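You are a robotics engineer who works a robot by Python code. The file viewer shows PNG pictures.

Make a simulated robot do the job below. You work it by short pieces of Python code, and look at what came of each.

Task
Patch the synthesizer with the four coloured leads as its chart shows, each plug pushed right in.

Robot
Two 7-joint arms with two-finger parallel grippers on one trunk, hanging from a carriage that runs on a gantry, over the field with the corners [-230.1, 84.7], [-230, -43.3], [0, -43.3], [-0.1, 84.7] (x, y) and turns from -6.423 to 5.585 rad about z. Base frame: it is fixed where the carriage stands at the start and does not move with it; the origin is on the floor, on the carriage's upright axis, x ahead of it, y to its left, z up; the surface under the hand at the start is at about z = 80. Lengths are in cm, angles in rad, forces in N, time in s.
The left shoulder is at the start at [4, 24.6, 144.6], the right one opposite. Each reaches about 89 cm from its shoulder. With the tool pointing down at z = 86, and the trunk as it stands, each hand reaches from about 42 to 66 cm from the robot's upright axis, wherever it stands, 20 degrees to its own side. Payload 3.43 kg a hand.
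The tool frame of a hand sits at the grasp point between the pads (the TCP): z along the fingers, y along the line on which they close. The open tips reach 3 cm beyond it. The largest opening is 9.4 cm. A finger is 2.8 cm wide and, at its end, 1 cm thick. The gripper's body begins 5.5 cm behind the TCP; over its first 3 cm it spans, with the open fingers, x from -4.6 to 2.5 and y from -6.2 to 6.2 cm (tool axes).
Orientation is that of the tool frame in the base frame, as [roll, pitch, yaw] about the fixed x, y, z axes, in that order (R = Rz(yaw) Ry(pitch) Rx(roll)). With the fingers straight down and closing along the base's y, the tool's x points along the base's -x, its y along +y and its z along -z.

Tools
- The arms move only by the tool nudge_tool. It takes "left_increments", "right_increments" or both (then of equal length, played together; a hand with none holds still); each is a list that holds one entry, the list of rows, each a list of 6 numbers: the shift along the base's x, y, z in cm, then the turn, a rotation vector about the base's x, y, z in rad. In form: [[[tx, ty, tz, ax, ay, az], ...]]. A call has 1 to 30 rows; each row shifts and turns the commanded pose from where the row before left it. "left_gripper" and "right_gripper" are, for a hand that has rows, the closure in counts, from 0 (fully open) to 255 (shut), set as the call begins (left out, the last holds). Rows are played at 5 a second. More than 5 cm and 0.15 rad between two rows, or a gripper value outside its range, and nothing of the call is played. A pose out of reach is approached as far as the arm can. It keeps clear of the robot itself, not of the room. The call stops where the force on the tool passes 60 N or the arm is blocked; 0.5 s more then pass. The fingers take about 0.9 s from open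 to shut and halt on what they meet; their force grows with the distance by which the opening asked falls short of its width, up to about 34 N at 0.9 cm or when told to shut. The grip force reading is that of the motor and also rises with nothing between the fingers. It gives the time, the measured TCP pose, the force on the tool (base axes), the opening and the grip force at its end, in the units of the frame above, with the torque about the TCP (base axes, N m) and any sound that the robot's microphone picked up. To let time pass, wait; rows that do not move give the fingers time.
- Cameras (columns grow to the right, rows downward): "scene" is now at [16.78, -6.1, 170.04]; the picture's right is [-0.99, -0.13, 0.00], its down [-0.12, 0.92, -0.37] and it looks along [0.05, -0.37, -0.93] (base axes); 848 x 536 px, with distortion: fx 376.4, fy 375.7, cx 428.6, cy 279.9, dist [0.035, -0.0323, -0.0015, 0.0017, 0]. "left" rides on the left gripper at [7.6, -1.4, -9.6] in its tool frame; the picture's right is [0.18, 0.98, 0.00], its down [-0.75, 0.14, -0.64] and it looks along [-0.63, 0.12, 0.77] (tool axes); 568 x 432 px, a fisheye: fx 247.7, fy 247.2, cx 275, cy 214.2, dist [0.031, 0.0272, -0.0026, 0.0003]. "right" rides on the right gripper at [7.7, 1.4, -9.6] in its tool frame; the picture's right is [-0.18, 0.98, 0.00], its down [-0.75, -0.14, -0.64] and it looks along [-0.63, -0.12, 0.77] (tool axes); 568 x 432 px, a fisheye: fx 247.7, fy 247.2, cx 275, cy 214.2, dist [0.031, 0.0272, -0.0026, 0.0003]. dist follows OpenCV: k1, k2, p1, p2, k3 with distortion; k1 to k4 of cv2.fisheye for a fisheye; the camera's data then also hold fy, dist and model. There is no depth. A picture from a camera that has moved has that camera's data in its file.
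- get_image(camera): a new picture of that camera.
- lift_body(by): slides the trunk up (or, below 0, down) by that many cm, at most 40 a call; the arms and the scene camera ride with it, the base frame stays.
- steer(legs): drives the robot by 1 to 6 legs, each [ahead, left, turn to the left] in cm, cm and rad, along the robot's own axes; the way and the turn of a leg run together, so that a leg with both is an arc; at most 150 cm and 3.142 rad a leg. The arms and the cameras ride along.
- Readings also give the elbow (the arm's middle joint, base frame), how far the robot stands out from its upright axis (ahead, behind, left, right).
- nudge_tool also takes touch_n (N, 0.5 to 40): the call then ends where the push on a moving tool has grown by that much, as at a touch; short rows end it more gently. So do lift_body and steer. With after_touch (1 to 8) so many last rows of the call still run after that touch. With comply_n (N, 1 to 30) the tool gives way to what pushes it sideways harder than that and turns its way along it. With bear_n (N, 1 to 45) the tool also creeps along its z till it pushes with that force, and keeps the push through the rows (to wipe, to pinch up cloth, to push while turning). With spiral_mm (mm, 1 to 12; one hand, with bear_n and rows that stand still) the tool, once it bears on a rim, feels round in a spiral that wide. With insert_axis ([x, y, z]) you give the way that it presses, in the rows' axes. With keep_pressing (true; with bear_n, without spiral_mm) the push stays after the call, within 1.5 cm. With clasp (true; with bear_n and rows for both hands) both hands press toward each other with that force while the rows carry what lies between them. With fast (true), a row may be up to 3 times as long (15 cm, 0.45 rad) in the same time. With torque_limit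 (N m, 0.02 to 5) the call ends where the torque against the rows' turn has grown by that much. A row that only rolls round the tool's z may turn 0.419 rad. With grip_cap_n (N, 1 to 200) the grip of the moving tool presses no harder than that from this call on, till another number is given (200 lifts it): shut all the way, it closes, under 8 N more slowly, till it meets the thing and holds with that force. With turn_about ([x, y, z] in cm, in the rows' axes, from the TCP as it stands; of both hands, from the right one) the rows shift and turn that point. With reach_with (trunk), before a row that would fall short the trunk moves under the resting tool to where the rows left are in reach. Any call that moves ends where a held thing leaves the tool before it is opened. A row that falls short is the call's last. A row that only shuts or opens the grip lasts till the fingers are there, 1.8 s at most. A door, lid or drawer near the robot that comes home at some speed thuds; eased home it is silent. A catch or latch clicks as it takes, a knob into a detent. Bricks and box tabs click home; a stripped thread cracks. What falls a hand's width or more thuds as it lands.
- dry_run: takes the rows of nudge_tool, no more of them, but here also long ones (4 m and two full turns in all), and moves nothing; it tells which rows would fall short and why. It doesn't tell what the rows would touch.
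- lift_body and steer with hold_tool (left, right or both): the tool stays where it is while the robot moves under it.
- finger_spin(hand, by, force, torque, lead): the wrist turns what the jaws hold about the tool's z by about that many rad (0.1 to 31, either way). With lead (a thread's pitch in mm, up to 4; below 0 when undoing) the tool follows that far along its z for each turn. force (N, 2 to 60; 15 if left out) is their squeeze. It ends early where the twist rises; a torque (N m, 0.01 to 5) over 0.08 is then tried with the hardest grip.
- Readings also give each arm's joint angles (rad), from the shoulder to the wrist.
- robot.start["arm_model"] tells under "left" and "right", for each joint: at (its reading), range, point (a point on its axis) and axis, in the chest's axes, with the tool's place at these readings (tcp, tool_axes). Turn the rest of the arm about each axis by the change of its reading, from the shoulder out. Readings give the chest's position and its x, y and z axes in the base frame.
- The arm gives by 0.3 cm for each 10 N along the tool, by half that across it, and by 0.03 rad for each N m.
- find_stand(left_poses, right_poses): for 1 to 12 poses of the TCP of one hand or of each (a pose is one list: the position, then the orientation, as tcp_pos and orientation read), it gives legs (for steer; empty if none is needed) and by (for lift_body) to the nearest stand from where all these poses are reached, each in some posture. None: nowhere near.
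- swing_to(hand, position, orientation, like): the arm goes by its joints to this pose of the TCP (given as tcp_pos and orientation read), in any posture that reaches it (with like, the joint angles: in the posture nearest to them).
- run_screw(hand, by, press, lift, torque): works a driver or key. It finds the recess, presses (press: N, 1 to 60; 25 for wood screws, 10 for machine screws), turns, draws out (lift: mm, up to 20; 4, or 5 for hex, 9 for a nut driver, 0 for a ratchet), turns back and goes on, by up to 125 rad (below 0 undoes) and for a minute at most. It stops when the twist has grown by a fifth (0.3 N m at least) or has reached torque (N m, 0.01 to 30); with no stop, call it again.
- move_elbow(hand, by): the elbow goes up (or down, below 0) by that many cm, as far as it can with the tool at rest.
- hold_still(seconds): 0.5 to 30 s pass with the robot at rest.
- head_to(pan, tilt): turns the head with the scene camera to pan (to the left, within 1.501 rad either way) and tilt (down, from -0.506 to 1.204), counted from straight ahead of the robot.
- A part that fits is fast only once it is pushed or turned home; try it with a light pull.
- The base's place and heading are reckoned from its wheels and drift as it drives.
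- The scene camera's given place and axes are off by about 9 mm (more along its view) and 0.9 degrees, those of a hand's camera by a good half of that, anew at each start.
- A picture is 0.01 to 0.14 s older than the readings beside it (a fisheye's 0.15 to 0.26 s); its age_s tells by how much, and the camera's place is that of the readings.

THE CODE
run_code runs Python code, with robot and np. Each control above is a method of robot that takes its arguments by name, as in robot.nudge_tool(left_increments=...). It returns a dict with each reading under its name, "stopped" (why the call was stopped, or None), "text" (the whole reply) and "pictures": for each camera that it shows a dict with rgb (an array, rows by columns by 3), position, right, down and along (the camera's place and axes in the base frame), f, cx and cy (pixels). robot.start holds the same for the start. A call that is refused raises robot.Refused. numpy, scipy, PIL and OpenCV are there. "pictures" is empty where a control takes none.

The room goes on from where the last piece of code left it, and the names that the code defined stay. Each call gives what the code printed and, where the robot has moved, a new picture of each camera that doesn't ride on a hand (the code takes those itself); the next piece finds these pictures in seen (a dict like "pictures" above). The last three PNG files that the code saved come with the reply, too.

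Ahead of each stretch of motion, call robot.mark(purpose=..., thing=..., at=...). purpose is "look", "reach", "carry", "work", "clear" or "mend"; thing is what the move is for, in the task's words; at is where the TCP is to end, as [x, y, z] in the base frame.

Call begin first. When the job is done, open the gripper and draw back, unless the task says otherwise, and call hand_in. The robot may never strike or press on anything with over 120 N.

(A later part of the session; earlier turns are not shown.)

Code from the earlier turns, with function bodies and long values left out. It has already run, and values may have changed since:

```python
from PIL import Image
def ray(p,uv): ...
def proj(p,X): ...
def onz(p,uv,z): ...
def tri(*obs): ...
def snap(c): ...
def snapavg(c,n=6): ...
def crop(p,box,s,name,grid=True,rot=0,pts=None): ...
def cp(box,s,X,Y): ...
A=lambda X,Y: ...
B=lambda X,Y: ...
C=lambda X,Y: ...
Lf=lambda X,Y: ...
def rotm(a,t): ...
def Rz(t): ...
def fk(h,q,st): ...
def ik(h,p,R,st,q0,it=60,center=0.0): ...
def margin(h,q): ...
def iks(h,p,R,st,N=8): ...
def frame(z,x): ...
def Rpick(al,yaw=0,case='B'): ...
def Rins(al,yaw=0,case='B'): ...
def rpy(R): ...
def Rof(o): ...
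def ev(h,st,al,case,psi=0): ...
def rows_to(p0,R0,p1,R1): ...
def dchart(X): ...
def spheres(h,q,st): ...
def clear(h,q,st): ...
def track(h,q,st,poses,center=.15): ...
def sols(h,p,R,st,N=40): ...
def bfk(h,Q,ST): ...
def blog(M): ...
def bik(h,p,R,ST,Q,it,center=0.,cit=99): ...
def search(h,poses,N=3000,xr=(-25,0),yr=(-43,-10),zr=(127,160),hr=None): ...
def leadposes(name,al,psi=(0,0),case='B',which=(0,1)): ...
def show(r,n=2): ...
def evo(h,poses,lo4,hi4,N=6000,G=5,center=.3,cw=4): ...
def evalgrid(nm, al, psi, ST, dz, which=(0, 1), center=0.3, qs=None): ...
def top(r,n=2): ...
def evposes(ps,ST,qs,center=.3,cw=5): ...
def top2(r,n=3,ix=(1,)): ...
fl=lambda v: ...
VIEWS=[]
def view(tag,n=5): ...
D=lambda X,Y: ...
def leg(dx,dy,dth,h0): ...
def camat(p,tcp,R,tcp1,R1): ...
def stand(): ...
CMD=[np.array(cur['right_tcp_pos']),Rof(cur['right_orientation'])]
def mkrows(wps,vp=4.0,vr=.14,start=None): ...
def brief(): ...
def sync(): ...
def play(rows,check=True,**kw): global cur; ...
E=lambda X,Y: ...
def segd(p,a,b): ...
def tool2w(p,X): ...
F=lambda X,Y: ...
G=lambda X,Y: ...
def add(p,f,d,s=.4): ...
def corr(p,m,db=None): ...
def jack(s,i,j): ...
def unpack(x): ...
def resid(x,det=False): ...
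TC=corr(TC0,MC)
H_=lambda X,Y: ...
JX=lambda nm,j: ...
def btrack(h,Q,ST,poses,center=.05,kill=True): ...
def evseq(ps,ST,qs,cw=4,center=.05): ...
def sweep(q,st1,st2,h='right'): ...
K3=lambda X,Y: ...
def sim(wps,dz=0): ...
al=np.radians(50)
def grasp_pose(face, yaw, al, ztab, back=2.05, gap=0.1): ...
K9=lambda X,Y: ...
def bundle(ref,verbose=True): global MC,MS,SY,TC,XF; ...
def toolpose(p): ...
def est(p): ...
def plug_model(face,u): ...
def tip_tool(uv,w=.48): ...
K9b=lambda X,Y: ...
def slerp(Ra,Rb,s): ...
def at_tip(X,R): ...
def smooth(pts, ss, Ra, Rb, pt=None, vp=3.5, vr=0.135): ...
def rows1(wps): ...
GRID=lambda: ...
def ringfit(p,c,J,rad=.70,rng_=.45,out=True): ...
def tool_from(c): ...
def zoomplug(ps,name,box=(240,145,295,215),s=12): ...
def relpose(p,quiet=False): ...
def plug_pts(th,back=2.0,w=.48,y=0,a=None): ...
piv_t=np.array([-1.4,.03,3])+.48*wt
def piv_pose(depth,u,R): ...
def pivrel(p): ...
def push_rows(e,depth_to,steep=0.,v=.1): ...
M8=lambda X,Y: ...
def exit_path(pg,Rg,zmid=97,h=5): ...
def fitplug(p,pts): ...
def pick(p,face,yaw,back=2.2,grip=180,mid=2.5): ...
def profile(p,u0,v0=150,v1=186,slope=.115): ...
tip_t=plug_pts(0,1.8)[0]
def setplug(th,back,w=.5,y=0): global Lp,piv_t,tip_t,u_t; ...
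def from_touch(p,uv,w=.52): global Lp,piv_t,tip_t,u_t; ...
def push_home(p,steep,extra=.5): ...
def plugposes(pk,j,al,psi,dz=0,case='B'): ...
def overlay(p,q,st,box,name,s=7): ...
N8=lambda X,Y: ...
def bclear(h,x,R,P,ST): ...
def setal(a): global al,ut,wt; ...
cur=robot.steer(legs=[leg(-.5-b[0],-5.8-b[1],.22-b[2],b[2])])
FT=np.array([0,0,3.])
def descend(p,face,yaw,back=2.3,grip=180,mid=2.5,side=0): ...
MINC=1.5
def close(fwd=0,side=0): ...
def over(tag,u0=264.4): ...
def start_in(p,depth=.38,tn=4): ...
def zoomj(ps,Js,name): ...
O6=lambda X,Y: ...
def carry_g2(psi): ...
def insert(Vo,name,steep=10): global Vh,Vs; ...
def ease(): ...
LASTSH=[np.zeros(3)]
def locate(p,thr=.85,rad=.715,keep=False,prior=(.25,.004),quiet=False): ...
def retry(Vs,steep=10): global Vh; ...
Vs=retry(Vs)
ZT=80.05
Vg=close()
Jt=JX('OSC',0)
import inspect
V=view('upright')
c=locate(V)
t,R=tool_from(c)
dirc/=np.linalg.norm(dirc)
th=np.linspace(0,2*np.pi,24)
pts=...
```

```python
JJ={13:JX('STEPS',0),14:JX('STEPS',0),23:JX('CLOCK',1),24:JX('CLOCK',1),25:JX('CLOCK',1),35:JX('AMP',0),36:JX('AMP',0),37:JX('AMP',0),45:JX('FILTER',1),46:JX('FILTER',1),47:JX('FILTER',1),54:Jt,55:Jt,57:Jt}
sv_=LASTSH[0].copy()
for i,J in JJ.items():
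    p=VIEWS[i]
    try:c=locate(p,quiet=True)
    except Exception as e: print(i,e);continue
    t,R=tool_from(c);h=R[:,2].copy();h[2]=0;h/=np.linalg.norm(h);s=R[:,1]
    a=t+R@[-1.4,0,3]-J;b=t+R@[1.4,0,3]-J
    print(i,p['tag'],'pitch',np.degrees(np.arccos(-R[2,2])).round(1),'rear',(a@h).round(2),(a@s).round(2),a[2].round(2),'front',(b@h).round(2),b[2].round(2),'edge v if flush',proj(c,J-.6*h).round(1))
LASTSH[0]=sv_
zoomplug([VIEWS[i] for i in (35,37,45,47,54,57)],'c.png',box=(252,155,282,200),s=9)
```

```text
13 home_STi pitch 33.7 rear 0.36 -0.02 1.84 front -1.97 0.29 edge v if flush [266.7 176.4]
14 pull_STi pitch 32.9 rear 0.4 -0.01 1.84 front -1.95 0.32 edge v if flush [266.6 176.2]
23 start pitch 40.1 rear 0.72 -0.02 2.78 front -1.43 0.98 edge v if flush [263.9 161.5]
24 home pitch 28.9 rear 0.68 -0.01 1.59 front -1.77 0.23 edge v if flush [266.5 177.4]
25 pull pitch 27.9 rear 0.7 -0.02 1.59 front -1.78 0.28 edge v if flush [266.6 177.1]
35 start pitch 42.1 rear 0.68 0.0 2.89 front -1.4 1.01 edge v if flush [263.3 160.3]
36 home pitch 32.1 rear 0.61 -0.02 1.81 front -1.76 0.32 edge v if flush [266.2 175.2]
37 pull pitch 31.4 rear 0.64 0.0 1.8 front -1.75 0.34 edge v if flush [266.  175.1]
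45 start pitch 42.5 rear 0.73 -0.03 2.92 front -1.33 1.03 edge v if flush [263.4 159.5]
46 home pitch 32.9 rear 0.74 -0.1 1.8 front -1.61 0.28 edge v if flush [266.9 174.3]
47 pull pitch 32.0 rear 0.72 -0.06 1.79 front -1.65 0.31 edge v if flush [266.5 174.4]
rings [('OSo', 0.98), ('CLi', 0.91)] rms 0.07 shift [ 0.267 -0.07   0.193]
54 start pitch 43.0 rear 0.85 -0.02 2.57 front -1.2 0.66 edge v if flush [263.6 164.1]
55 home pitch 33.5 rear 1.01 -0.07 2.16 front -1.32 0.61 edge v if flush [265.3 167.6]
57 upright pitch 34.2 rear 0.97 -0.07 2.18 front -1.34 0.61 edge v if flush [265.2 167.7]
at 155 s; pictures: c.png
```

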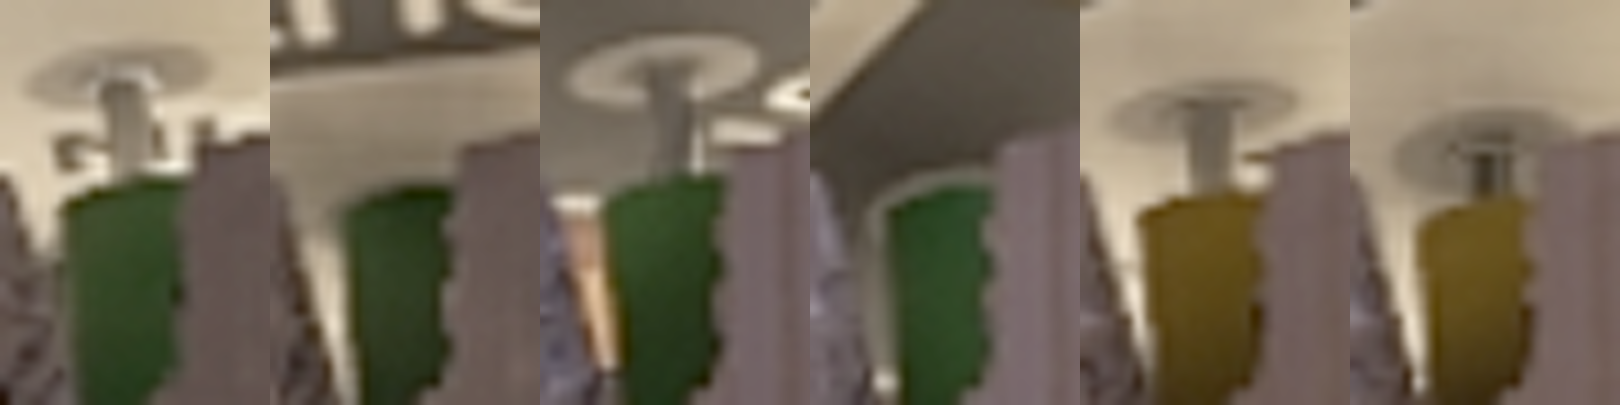

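```python
pvt=np.array([-1.4,0.03,3])+.8*np.array([np.cos(.594),0,-np.sin(.594)])
pv=CMD[0]+CMD[1]@pvt;w=[]
prof=[(.05,2),(.10,4),(.15,5.5),(.25,5.0)]+[(.25+.11*k,5.0) for k in range(1,9)]
for k,(dz_,a_) in enumerate(prof):
    R=CMD[1]@rotm([0,1,0],np.radians(a_));w.append((pv+np.r_[np.array([.13,.02])*min(1,(k+1)/4),-dz_]-R@pvt,R))
play(rows1(w)+[[0]*6]*2,touch_n=26);print(cur.get('right_mean force'))
def gap(V):
    c=locate(V,quiet=True);t,R=tool_from(c);h=R[:,2].copy();h[2]=0;h/=np.linalg.norm(h);s=R[:,1]
    a=t+R@[-1.4,0,3]-Jt;b=t+R@[1.4,0,3]-Jt
    print('pitch',np.degrees(np.arccos(-R[2,2])).round(1),'rear',(a@h).round(2),(a@s).round(2),a[2].round(2),'front',(b@h).round(2),b[2].round(2),'edge v if flush',proj(c,Jt-.6*h).round(1))
V=view('home');gap(V);profile(V,264.4,166,184)
crop(V,(210,130,330,230),8,'a.png',rot=2,grid=False)
```

```text
t 158.3 tcp [11.6, -56.7, 89.1] rpy [3.139, 0.521, -2.117] F [-0.3, 1.1, 20.4] T [0.46, -0.28, 0.01] open 1.02 grip 33.7 
 q [-0.464, 1.276, -1.344, 1.3, 0.599, 0.391, 0.771] elb [10.49, -61.22, 140.27] chest [-0.85, -6.04, 151.94] base [-0.82, -6.08, 0.222] stop None
  >> right joints allow a turn about the tool's z of: [3.84, -4.014]
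  >> heard: snap
[-0.69, 1.0, 20.81]
pitch 29.8 rear 0.78 -0.03 1.6 front -1.66 0.21 edge v if flush [266.3 176.6]
v [166, 167, 168, 169, 170, 171, 172, 173, 174, 175, 176, 177, 178, 179, 180, 181, 182, 183]
   [107, 105, 101, 96, 89, 86, 81, 76, 74, 69, 59, 47, 38, 40, 41, 42, 42, 43]
   [90, 88, 85, 80, 74, 72, 67, 63, 62, 58, 48, 37, 26, 26, 27, 28, 29, 29]
   [69, 68, 65, 62, 57, 54, 50, 47, 47, 44, 35, 21, 6, 4, 4, 5, 5, 5]
at 158 s; pictures: scene, a.png
```

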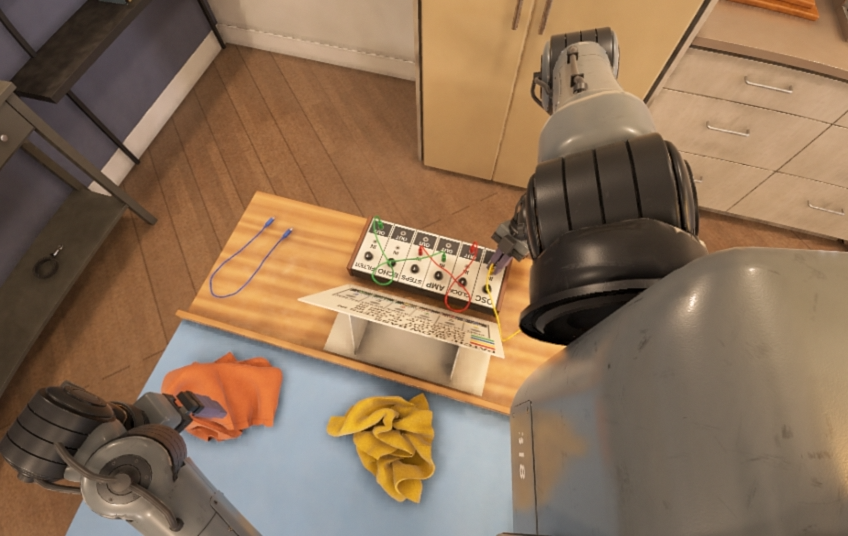

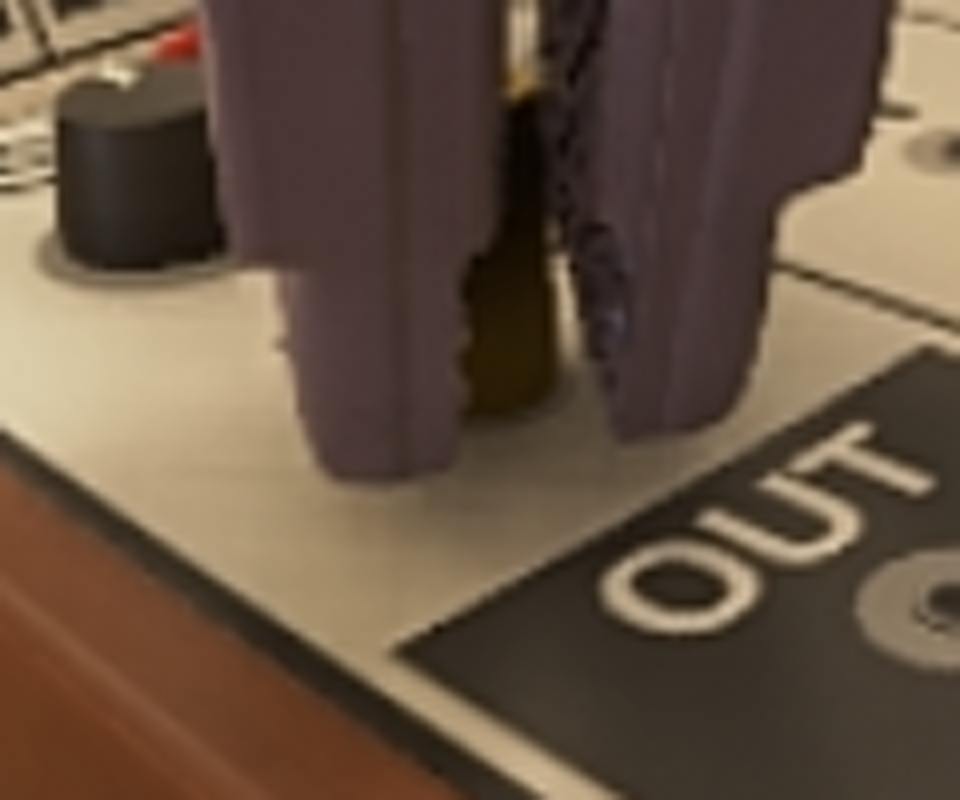

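```python
Vh=ease();gap(Vh);profile(Vh,264.4,166,184)
crop(Vh,(0,0,568,432),2,'b.png',rot=2,grid=False)
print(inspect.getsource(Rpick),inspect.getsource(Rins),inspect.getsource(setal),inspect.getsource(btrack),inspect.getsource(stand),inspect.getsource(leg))
```

```text
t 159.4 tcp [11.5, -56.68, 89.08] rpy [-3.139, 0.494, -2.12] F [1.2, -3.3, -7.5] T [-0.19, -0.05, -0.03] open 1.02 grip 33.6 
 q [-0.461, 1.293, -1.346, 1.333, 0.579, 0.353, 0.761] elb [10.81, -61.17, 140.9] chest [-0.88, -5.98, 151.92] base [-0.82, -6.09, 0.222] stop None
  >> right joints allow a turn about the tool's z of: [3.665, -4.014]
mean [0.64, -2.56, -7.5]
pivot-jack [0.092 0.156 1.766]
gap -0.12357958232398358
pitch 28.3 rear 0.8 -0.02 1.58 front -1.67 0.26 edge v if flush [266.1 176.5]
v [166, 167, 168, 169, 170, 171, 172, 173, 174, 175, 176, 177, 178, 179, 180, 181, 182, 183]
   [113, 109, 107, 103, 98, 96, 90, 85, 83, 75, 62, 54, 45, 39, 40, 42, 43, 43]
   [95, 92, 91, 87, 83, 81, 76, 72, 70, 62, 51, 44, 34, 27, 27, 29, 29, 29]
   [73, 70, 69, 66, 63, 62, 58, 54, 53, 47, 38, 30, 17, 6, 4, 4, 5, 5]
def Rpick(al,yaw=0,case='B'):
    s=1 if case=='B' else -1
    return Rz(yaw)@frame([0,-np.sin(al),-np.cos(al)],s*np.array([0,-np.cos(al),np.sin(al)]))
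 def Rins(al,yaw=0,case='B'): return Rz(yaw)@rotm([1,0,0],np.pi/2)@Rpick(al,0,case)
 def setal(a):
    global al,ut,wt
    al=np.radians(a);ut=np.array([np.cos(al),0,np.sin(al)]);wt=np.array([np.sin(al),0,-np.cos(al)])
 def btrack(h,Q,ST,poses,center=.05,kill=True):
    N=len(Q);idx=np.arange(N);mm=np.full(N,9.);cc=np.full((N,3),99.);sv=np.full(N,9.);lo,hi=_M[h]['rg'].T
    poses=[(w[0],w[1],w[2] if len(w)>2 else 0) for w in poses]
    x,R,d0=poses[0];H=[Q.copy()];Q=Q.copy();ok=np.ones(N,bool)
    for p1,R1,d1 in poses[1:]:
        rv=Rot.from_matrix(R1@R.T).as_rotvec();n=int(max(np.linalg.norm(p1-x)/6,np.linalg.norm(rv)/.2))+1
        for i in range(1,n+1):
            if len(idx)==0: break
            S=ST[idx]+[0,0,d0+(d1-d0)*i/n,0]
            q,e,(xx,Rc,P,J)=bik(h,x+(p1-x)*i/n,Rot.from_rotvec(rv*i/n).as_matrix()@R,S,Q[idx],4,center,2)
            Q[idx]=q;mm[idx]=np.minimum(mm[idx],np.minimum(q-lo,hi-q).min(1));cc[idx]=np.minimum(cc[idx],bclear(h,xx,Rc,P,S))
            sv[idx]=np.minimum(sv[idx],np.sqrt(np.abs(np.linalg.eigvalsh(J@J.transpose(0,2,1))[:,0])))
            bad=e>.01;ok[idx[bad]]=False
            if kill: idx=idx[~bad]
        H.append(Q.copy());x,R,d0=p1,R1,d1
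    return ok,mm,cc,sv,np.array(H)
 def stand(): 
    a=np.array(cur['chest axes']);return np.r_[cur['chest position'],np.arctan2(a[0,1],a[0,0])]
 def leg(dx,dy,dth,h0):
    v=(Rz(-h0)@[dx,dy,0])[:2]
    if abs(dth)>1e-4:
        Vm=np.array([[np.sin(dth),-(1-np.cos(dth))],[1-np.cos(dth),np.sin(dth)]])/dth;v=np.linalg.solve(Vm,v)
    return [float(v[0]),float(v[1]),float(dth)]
at 159 s; pictures: scene, b.png
```

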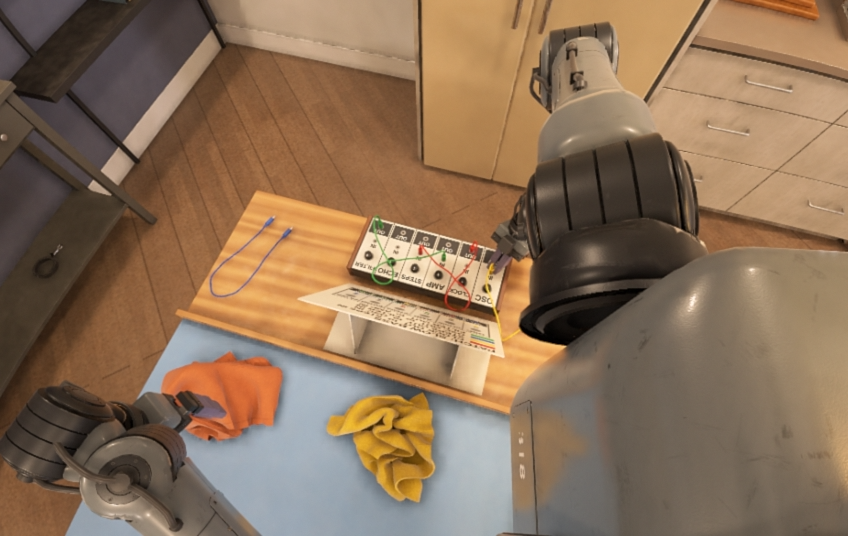

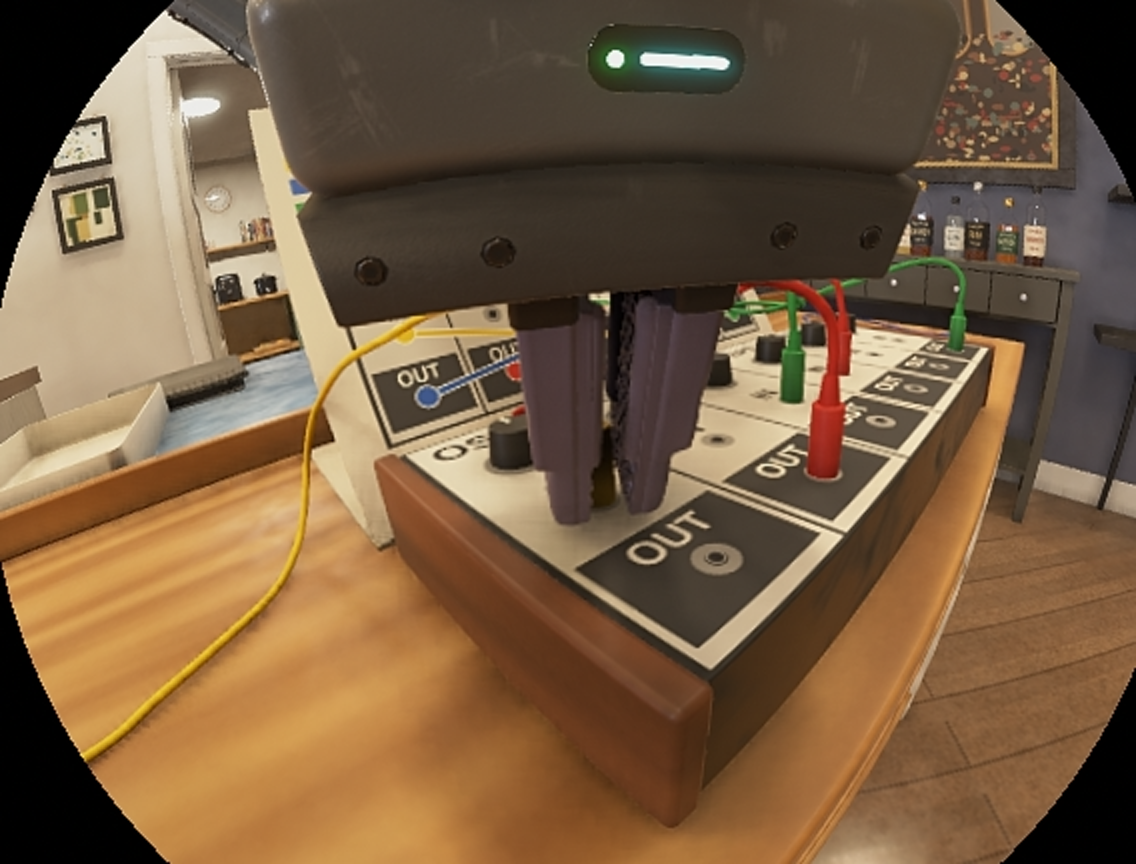

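```python
c=locate(Vh,quiet=True)
for X,Y in [(300,520),(285,575),(262,610),(200,662),(140,712),(88,756)]:
    uv=(567-(X-.5)/2,431-(Y-.5)/2);print((X,Y),onz(c,uv,ZT+.2))
PL=snapavg('left',3);Image.fromarray(PL['rgb']).resize((1136,864)).save('a.png')
crop(VIEWS[49],(0,0,568,432),2,'b.png',rot=0,grid=False)
crop(VIEWS[52],(0,0,568,432),2,'c.png',rot=2,grid=False)
```

```text
(300, 520) [  4.656 -36.097  80.25 ]
(285, 575) [  2.66  -41.823  80.25 ]
(262, 610) [  1.019 -44.097  80.25 ]
(200, 662) [ -2.35  -46.044  80.25 ]
(140, 712) [ -5.282 -47.654  80.25 ]
(88, 756) [ -7.654 -48.952  80.25 ]
at 159 s; pictures: a.png, b.png, c.png
```

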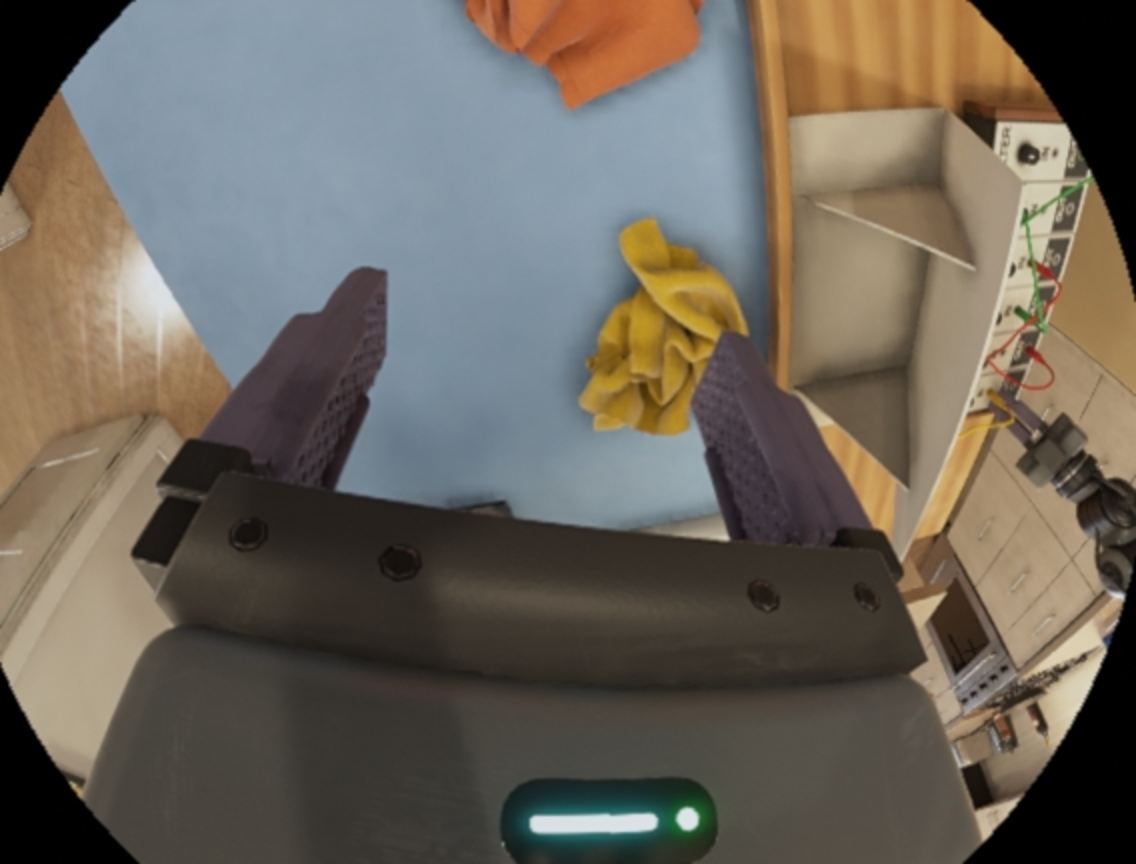

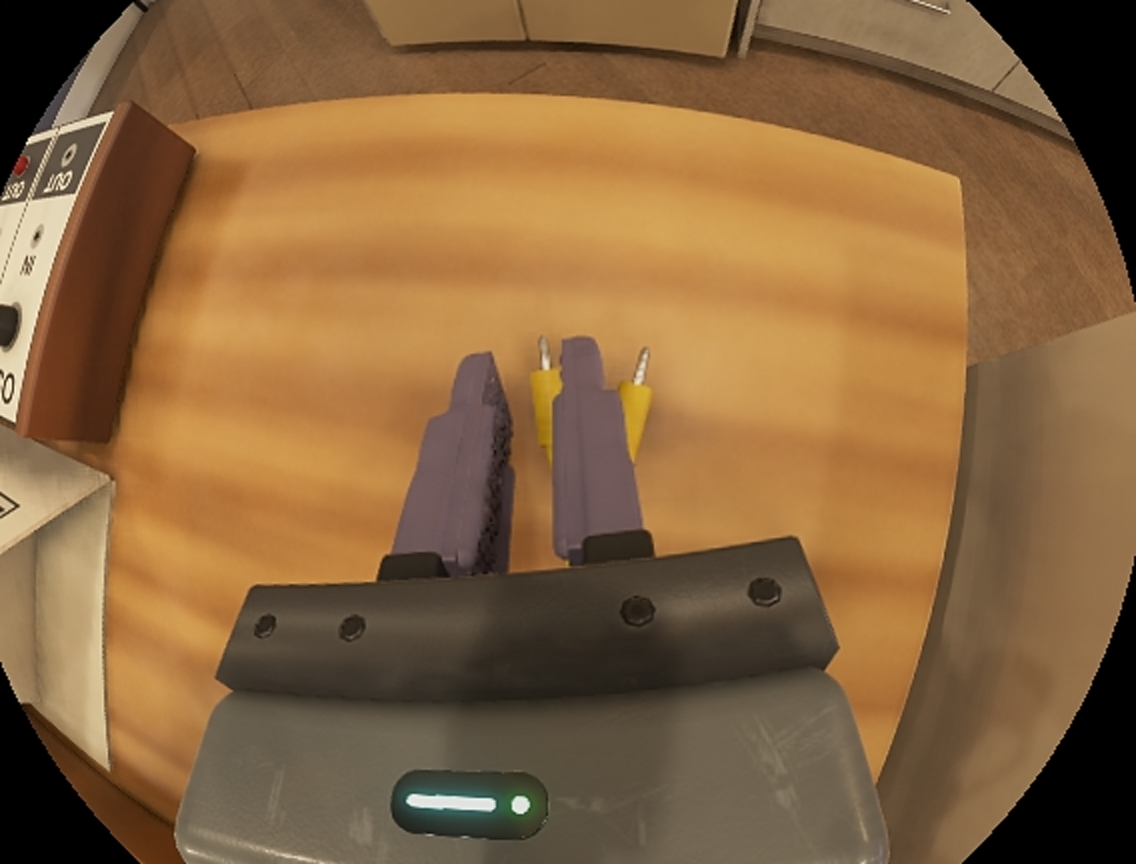

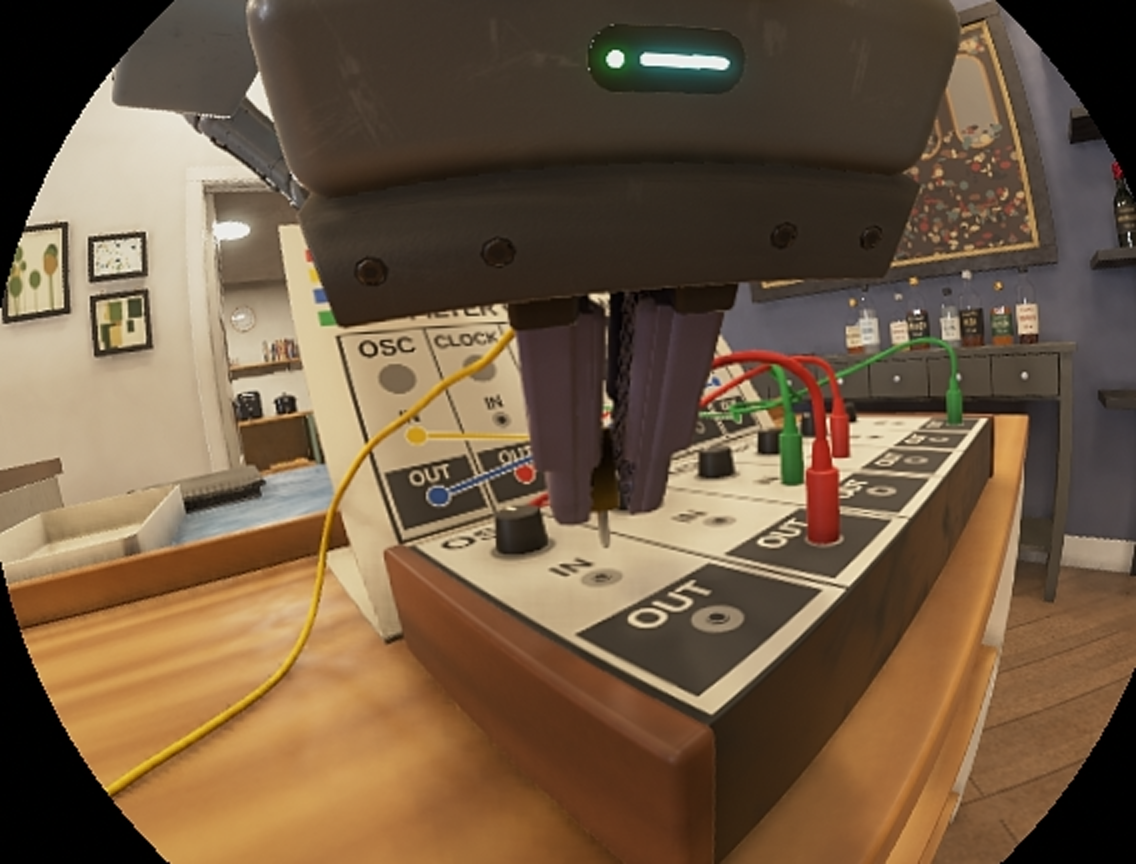

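```python
print(MINC,FT)
setal(47)
for yaw in(-.4,-.8,-1.1,-1.4,-1.7):
    face=np.array([-17,-52.5,ZT+.6]);pg,Rg=grasp_pose(face,yaw,al,ZT,2.1);c0,out,c1=exit_path(pg,Rg,h=6)
    wps=smooth([c0,out,[2,-59,93],[-8,-55,92],c1],[0,0,.3,.7,1],CMD[1],Rg,FT)
    print('yaw',yaw,len(wps));sim(wps+[(pg,Rg)])
    for psi in(-.8,-.4,0):
        Ri=Rins(al,psi);J=JX('STEPS',1);t0_=pg+Rg@tip_t
        w2=smooth([t0_,t0_+[0,0,5],[-4,-53,96],[12,-52,99],[26,-55,98],J+[0,0,6],J+[0,0,1.3]],[0,0.05,.5,.9,1,1,1],Rg,Ri,vp=3.5)
        print('   psi',psi,len(w2),end=' ');sim(wps+[(pg,Rg)]+w2+[(at_tip(J-[0,0,1.4],Ri),Ri)])
```

```text
1.5 [0. 0. 3.]
yaw -0.4 14
sim ok True margin [0.53] clear chart/table/self [[ 9.4  7.4 11. ]] sv [0.17] q [-0.53  0.71 -1.24  1.31 -0.14 -1.24  0.6 ]
   psi -0.8 22 sim ok True margin [0.45] clear chart/table/self [[ 9.4  6.4 11. ]] sv [0.15] q [-0.07  1.06 -1.52  0.68  0.84  0.66  1.43]
   psi -0.4 22 sim ok True margin [0.33] clear chart/table/self [[ 9.4  7.4 11. ]] sv [0.09] q [ 0.03  0.94 -1.36  0.36  0.48  1.18  0.95]
   psi 0 22 sim ok False margin [0.23] clear chart/table/self [[ 9.4  7.4 11. ]] sv [0.05] q [ 0.27  1.   -1.62  0.43  0.    1.3   0.35]
yaw -0.8 14
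sim ok True margin [0.56] clear chart/table/self [[ 3.9  7.4 19.5]] sv [0.26] q [-0.37  0.78 -1.26  1.28 -0.75 -0.9   1.33]
   psi -0.8 22 sim ok True margin [0.44] clear chart/table/self [[ 3.9  6.4 18.8]] sv [0.2] q [-0.16  1.09 -1.29  0.77  0.67  0.71  1.26]
   psi -0.4 22 sim ok True margin [0.44] clear chart/table/self [[ 3.9  7.4 18.5]] sv [0.12] q [ 0.02  1.   -1.29  0.48  0.27  1.14  0.76]
   psi 0 23 sim ok False margin [0.16] clear chart/table/self [[ 3.9  7.4 18.1]] sv [0.04] q [ 0.24  1.03 -1.61  0.48  0.26  1.27  0.58]
yaw -1.1 14
sim ok True margin [0.56] clear chart/table/self [[ 5.6  7.4 21.7]] sv [0.34] q [-0.31  0.85 -1.29  1.25 -0.8  -0.58  1.54]
   psi -0.8 22 sim ok True margin [0.45] clear chart/table/self [[ 5.6  6.4 21.3]] sv [0.21] q [-0.19  1.1  -1.22  0.79  0.61  0.73  1.21]
   psi -0.4 22 sim ok True margin [0.46] clear chart/table/self [[ 5.6  7.4 21.1]] sv [0.13] q [ 0.02  1.01 -1.25  0.51  0.18  1.14  0.69]
   psi 0 23 sim ok False margin [0.15] clear chart/table/self [[ 5.6  7.4 20.8]] sv [0.04] q [ 0.29  1.   -1.61  0.43 -0.02  1.3   0.33]
yaw -1.4 15
sim ok True margin [0.56] clear chart/table/self [[ 9.3  7.4 22.8]] sv [0.36] q [-0.29  0.9  -1.3   1.18 -0.77 -0.27  1.67]
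   psi -0.8 22 sim ok True margin [0.44] clear chart/table/self [[ 9.3  6.4 22.2]] sv [0.22] q [-0.21  1.1  -1.19  0.8   0.59  0.73  1.19]
   psi -0.4 23 sim ok True margin [0.48] clear chart/table/self [[ 9.3  7.4 22.6]] sv [0.13] q [ 0.01  1.02 -1.24  0.51  0.16  1.14  0.66]
   psi 0 24 sim ok False margin [0.15] clear chart/table/self [[ 9.3  7.4 22.5]] sv [0.04] q [ 0.3   1.   -1.62  0.43 -0.01  1.3   0.33]
yaw -1.7 17
sim ok True margin [0.55] clear chart/table/self [[11.8  7.4 23.1]] sv [0.31] q [-0.29  0.93 -1.33  1.08 -0.71  0.06  1.79]
   psi -0.8 23 sim ok True margin [0.44] clear chart/table/self [[11.8  6.4 22.3]] sv [0.22] q [-0.21  1.1  -1.18  0.8   0.57  0.73  1.18]
   psi -0.4 24 sim ok True margin [0.48] clear chart/table/self [[11.8  7.4 23.1]] sv [0.13] q [ 0.01  1.02 -1.23  0.52  0.14  1.14  0.65]
   psi 0 25 sim ok False margin [0.15] clear chart/table/self [[11.8  7.4 23.1]] sv [0.04] q [ 0.3   1.01 -1.62  0.43 -0.01  1.29  0.34]
at 159 s; pictures: none, as the robot has not moved
```

```python
face=np.array([-16.5,-52.5,ZT+.6]);yaw=-1.15
pg,Rg=grasp_pose(face,yaw,al,ZT,2.1);c0,out,c1=exit_path(pg,Rg,h=6.5)
wps=smooth([c0,out,[2,-59.5,92.5],[-7,-55.5,91.5],c1],[0,0,.3,.7,1],CMD[1],Rg,FT)
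ok,cc=sim(wps+[(pg,Rg)]);assert ok and cc.min()>3
print(c0,out,c1)
t=robot.dry_run(right_increments=[rows1(wps)])['text'];assert 'every row' in t,t
robot.mark(purpose='clear',thing='yellow plug in OSC IN',at=fl(CMD[0]))
play([[0]*6],right_gripper=165,check=False)
Vr=view('rel_OSi');gap(Vr);profile(Vr,264.4,164,184)
crop(Vr,(210,130,330,230),8,'a.png',rot=2,grid=False)
```

```text
sim ok True margin [0.56] clear chart/table/self [[ 6.1  7.4 22.1]] sv [0.36] q [-0.29  0.86 -1.29  1.24 -0.81 -0.53  1.56]
[ 12.419 -55.56   86.635] [ 10.732 -58.271  88.831] [-15.455 -52.032  87.674]
t 160.6 tcp [11.48, -56.68, 89.09] rpy [-3.139, 0.496, -2.12] F [-0.3, -0.5, 1.6] T [0.02, 0.01, 0.0] open 3.35 grip 0.2 
 q [-0.463, 1.292, -1.346, 1.332, 0.581, 0.354, 0.763] elb [10.89, -61.16, 140.62] chest [-0.87, -5.97, 151.94] base [-0.82, -6.08, 0.222] stop None
  >> right joints allow a turn about the tool's z of: [3.665, -4.014]
rings [('OSo', 0.98), ('AMo', 0.95)] rms 0.03 shift [ 0.259 -0.031  0.123]
pitch 28.4 rear 0.82 -0.0 1.59 front -1.64 0.25 edge v if flush [265.8 176.3]
v [164, 165, 166, 167, 168, 169, 170, 171, 172, 173, 174, 175, 176, 177, 178, 179, 180, 181, 182, 183]
   [135, 135, 131, 130, 128, 123, 119, 114, 110, 102, 102, 89, 73, 71, 77, 79, 82, 84, 86, 87]
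   [115, 114, 110, 110, 108, 104, 100, 95, 91, 85, 86, 74, 58, 53, 54, 53, 55, 58, 59, 60]
   [88, 87, 84, 84, 83, 79, 76, 73, 69, 63, 65, 54, 36, 24, 16, 9, 9, 10, 10, 10]
at 161 s; pictures: scene, a.png
```

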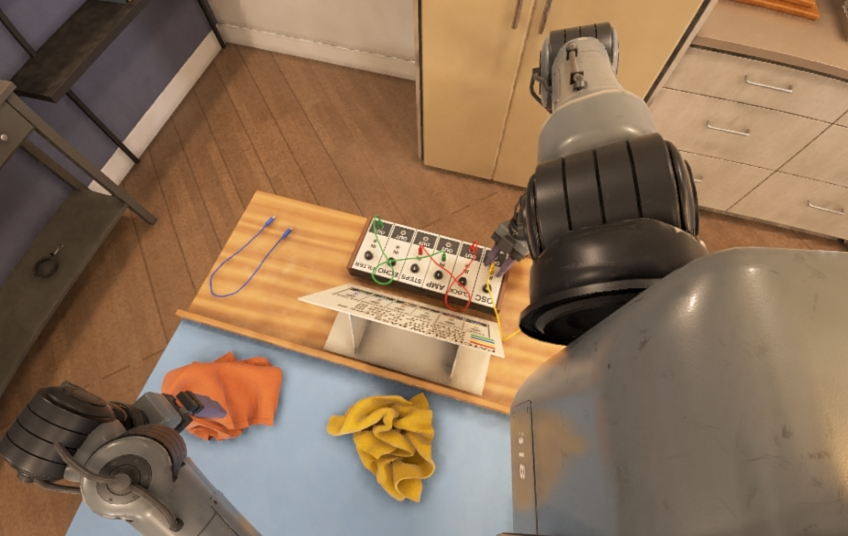

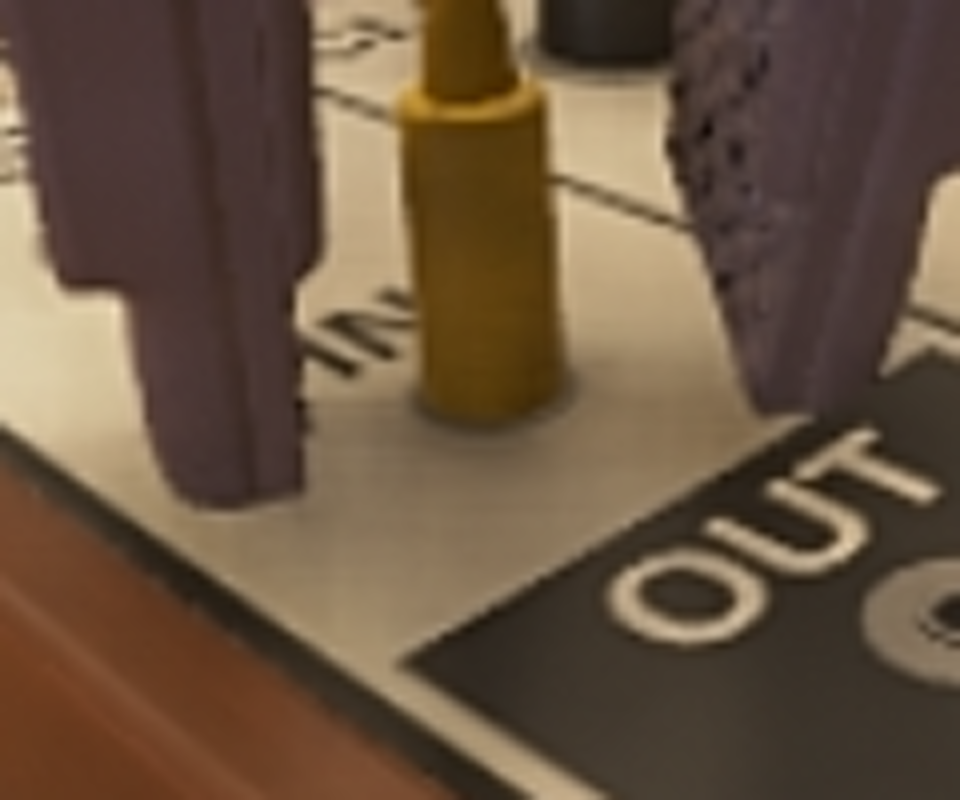

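```python
robot.mark(purpose='reach',thing='second yellow plug',at=fl(pg))
play(rows1(wps)+[[0]*6])
Vp=view('pre_y2');crop(Vp,(0,0,568,432),2,'a.png');crop(Vp,(200,130,340,270),9,'c.png')
```

```text
t 163.9 tcp [-13.5, -51.08, 89.79] rpy [3.135, -0.816, -2.72] F [0.5, 0.3, -0.1] T [0.02, 0.0, -0.04] open 3.35 grip 0.0 
 q [-0.382, 1.037, -1.229, 1.555, -0.855, -0.604, 1.679] elb [7.85, -57.39, 133.28] chest [-0.86, -6.0, 151.94] base [-0.82, -6.09, 0.222] stop None
  >> right joints allow a turn about the tool's z of: [4.363, -5.061]
at 164 s; pictures: scene, a.png, c.png
```

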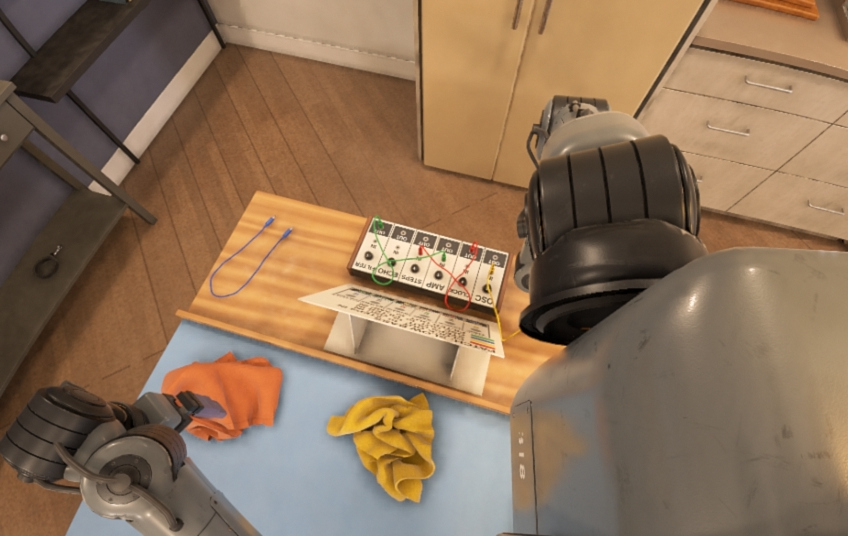

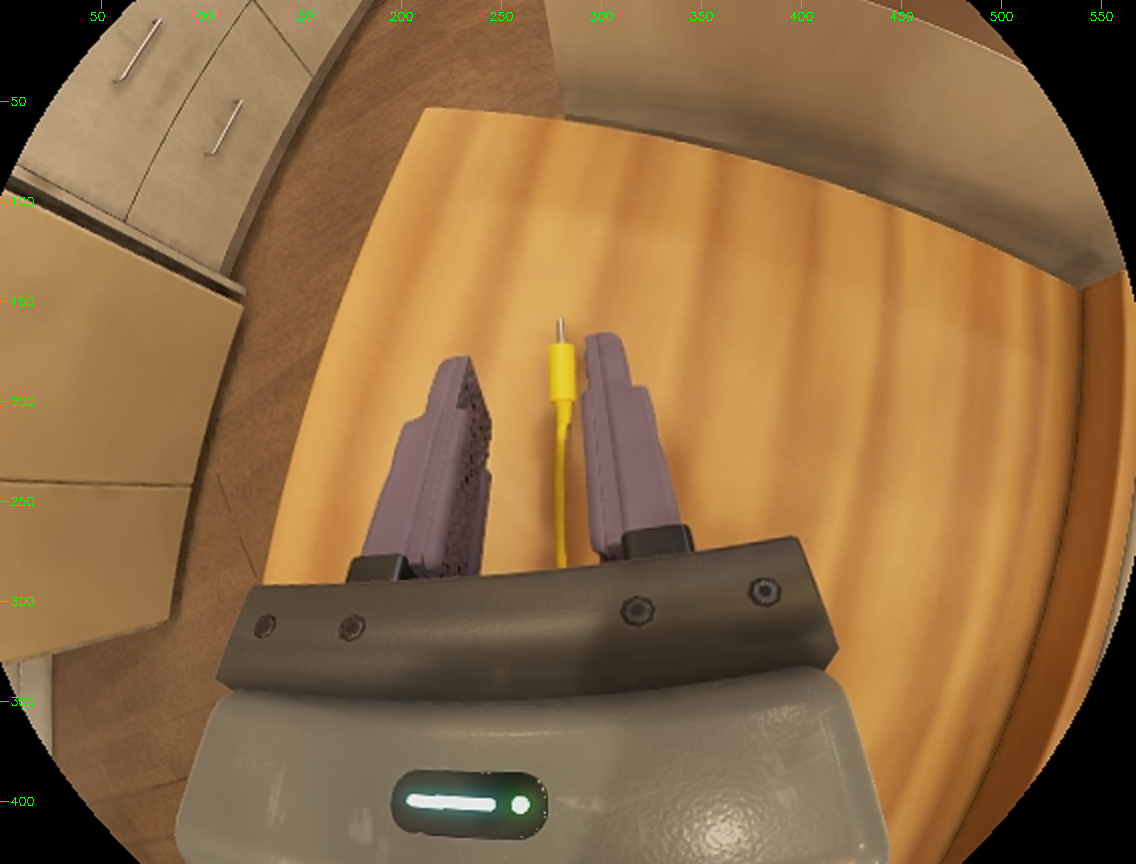

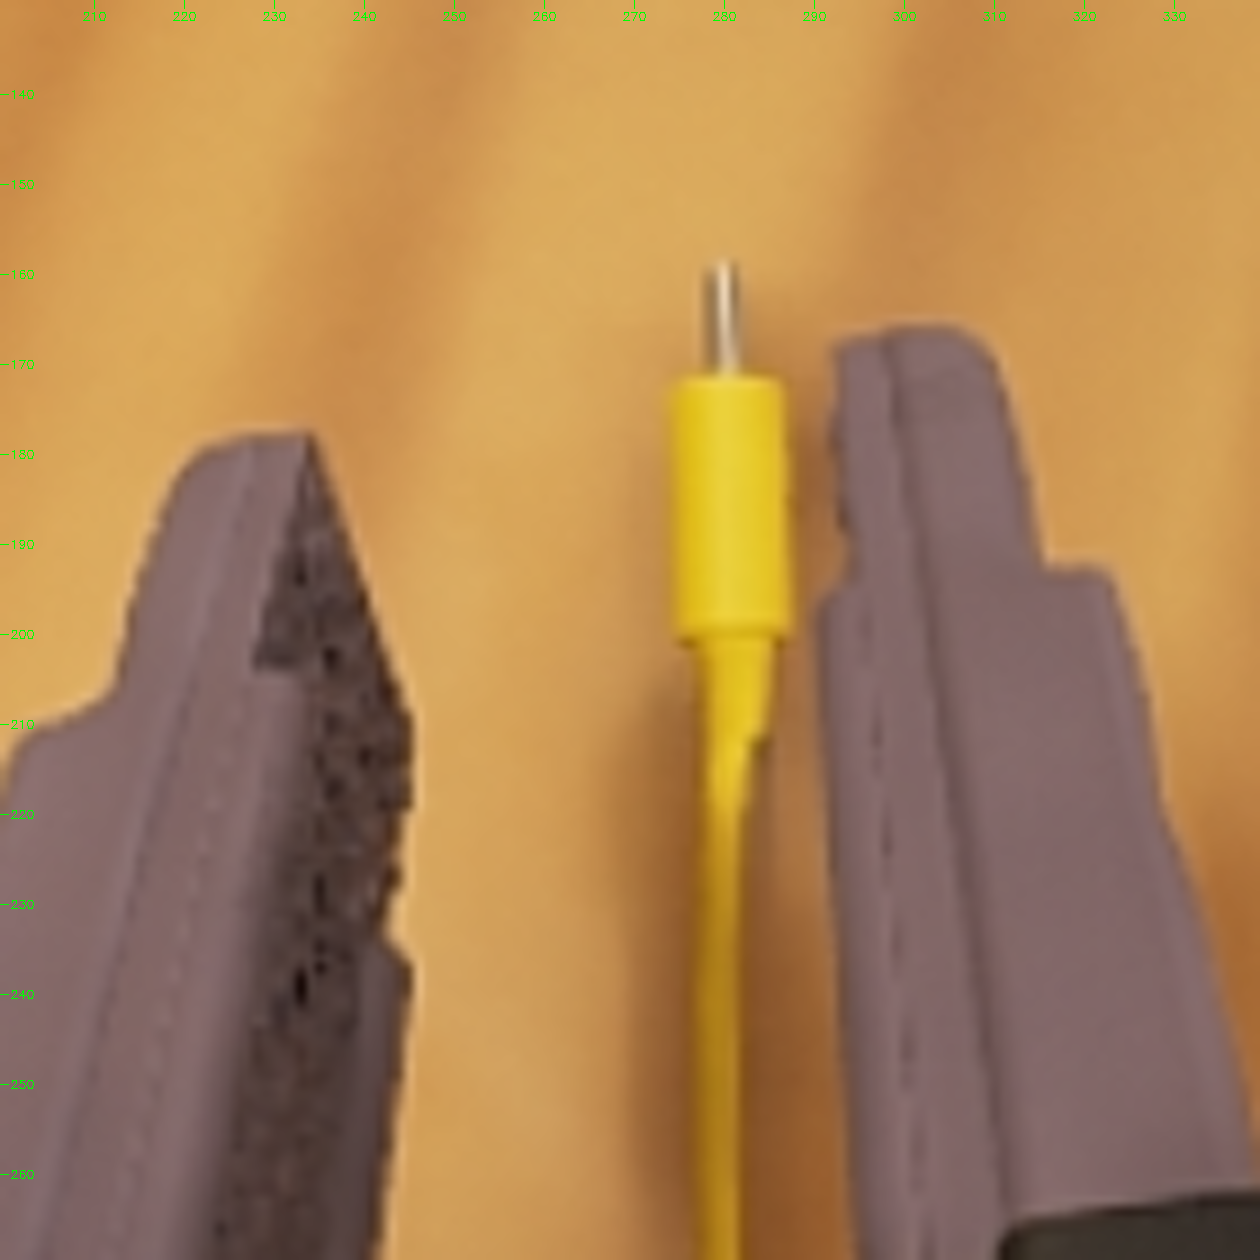

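```python
face,yaw=fitplug(Vp,{'tip':K9b(720,260),'fl':K9b(668,380),'fr':K9b(783,377),'rl':K9b(677,640),'rr':K9b(793,635)})
Va=descend(Vp,face,yaw,back=2.15)
```

```text
plug [-18.635 -52.864   5.031] res 0.08
sim ok True margin [0.66] clear chart/table/self [[ 8.1  7.3 23.3]] sv [0.39] q [-0.36  0.86 -1.23  1.2  -0.77 -0.44  1.56]
t 169.3 tcp [-15.31, -51.63, 83.23] rpy [-3.135, -0.82, -2.823] F [-0.6, 0.2, 0.4] T [0.0, 0.0, 0.02] open 2.77 grip 0.0 
 q [-0.36, 0.86, -1.225, 1.204, -0.773, -0.456, 1.557] elb [6.18, -54.16, 128.76] chest [-0.88, -5.98, 151.93] base [-0.82, -6.08, 0.222] stop None
  >> right joints allow a turn about the tool's z of: [4.363, -5.236]
  >> a touch in row 14; it went on from row 20
over planned [0.101 0.14  0.136]
at 169 s; pictures: scene, c.png
```

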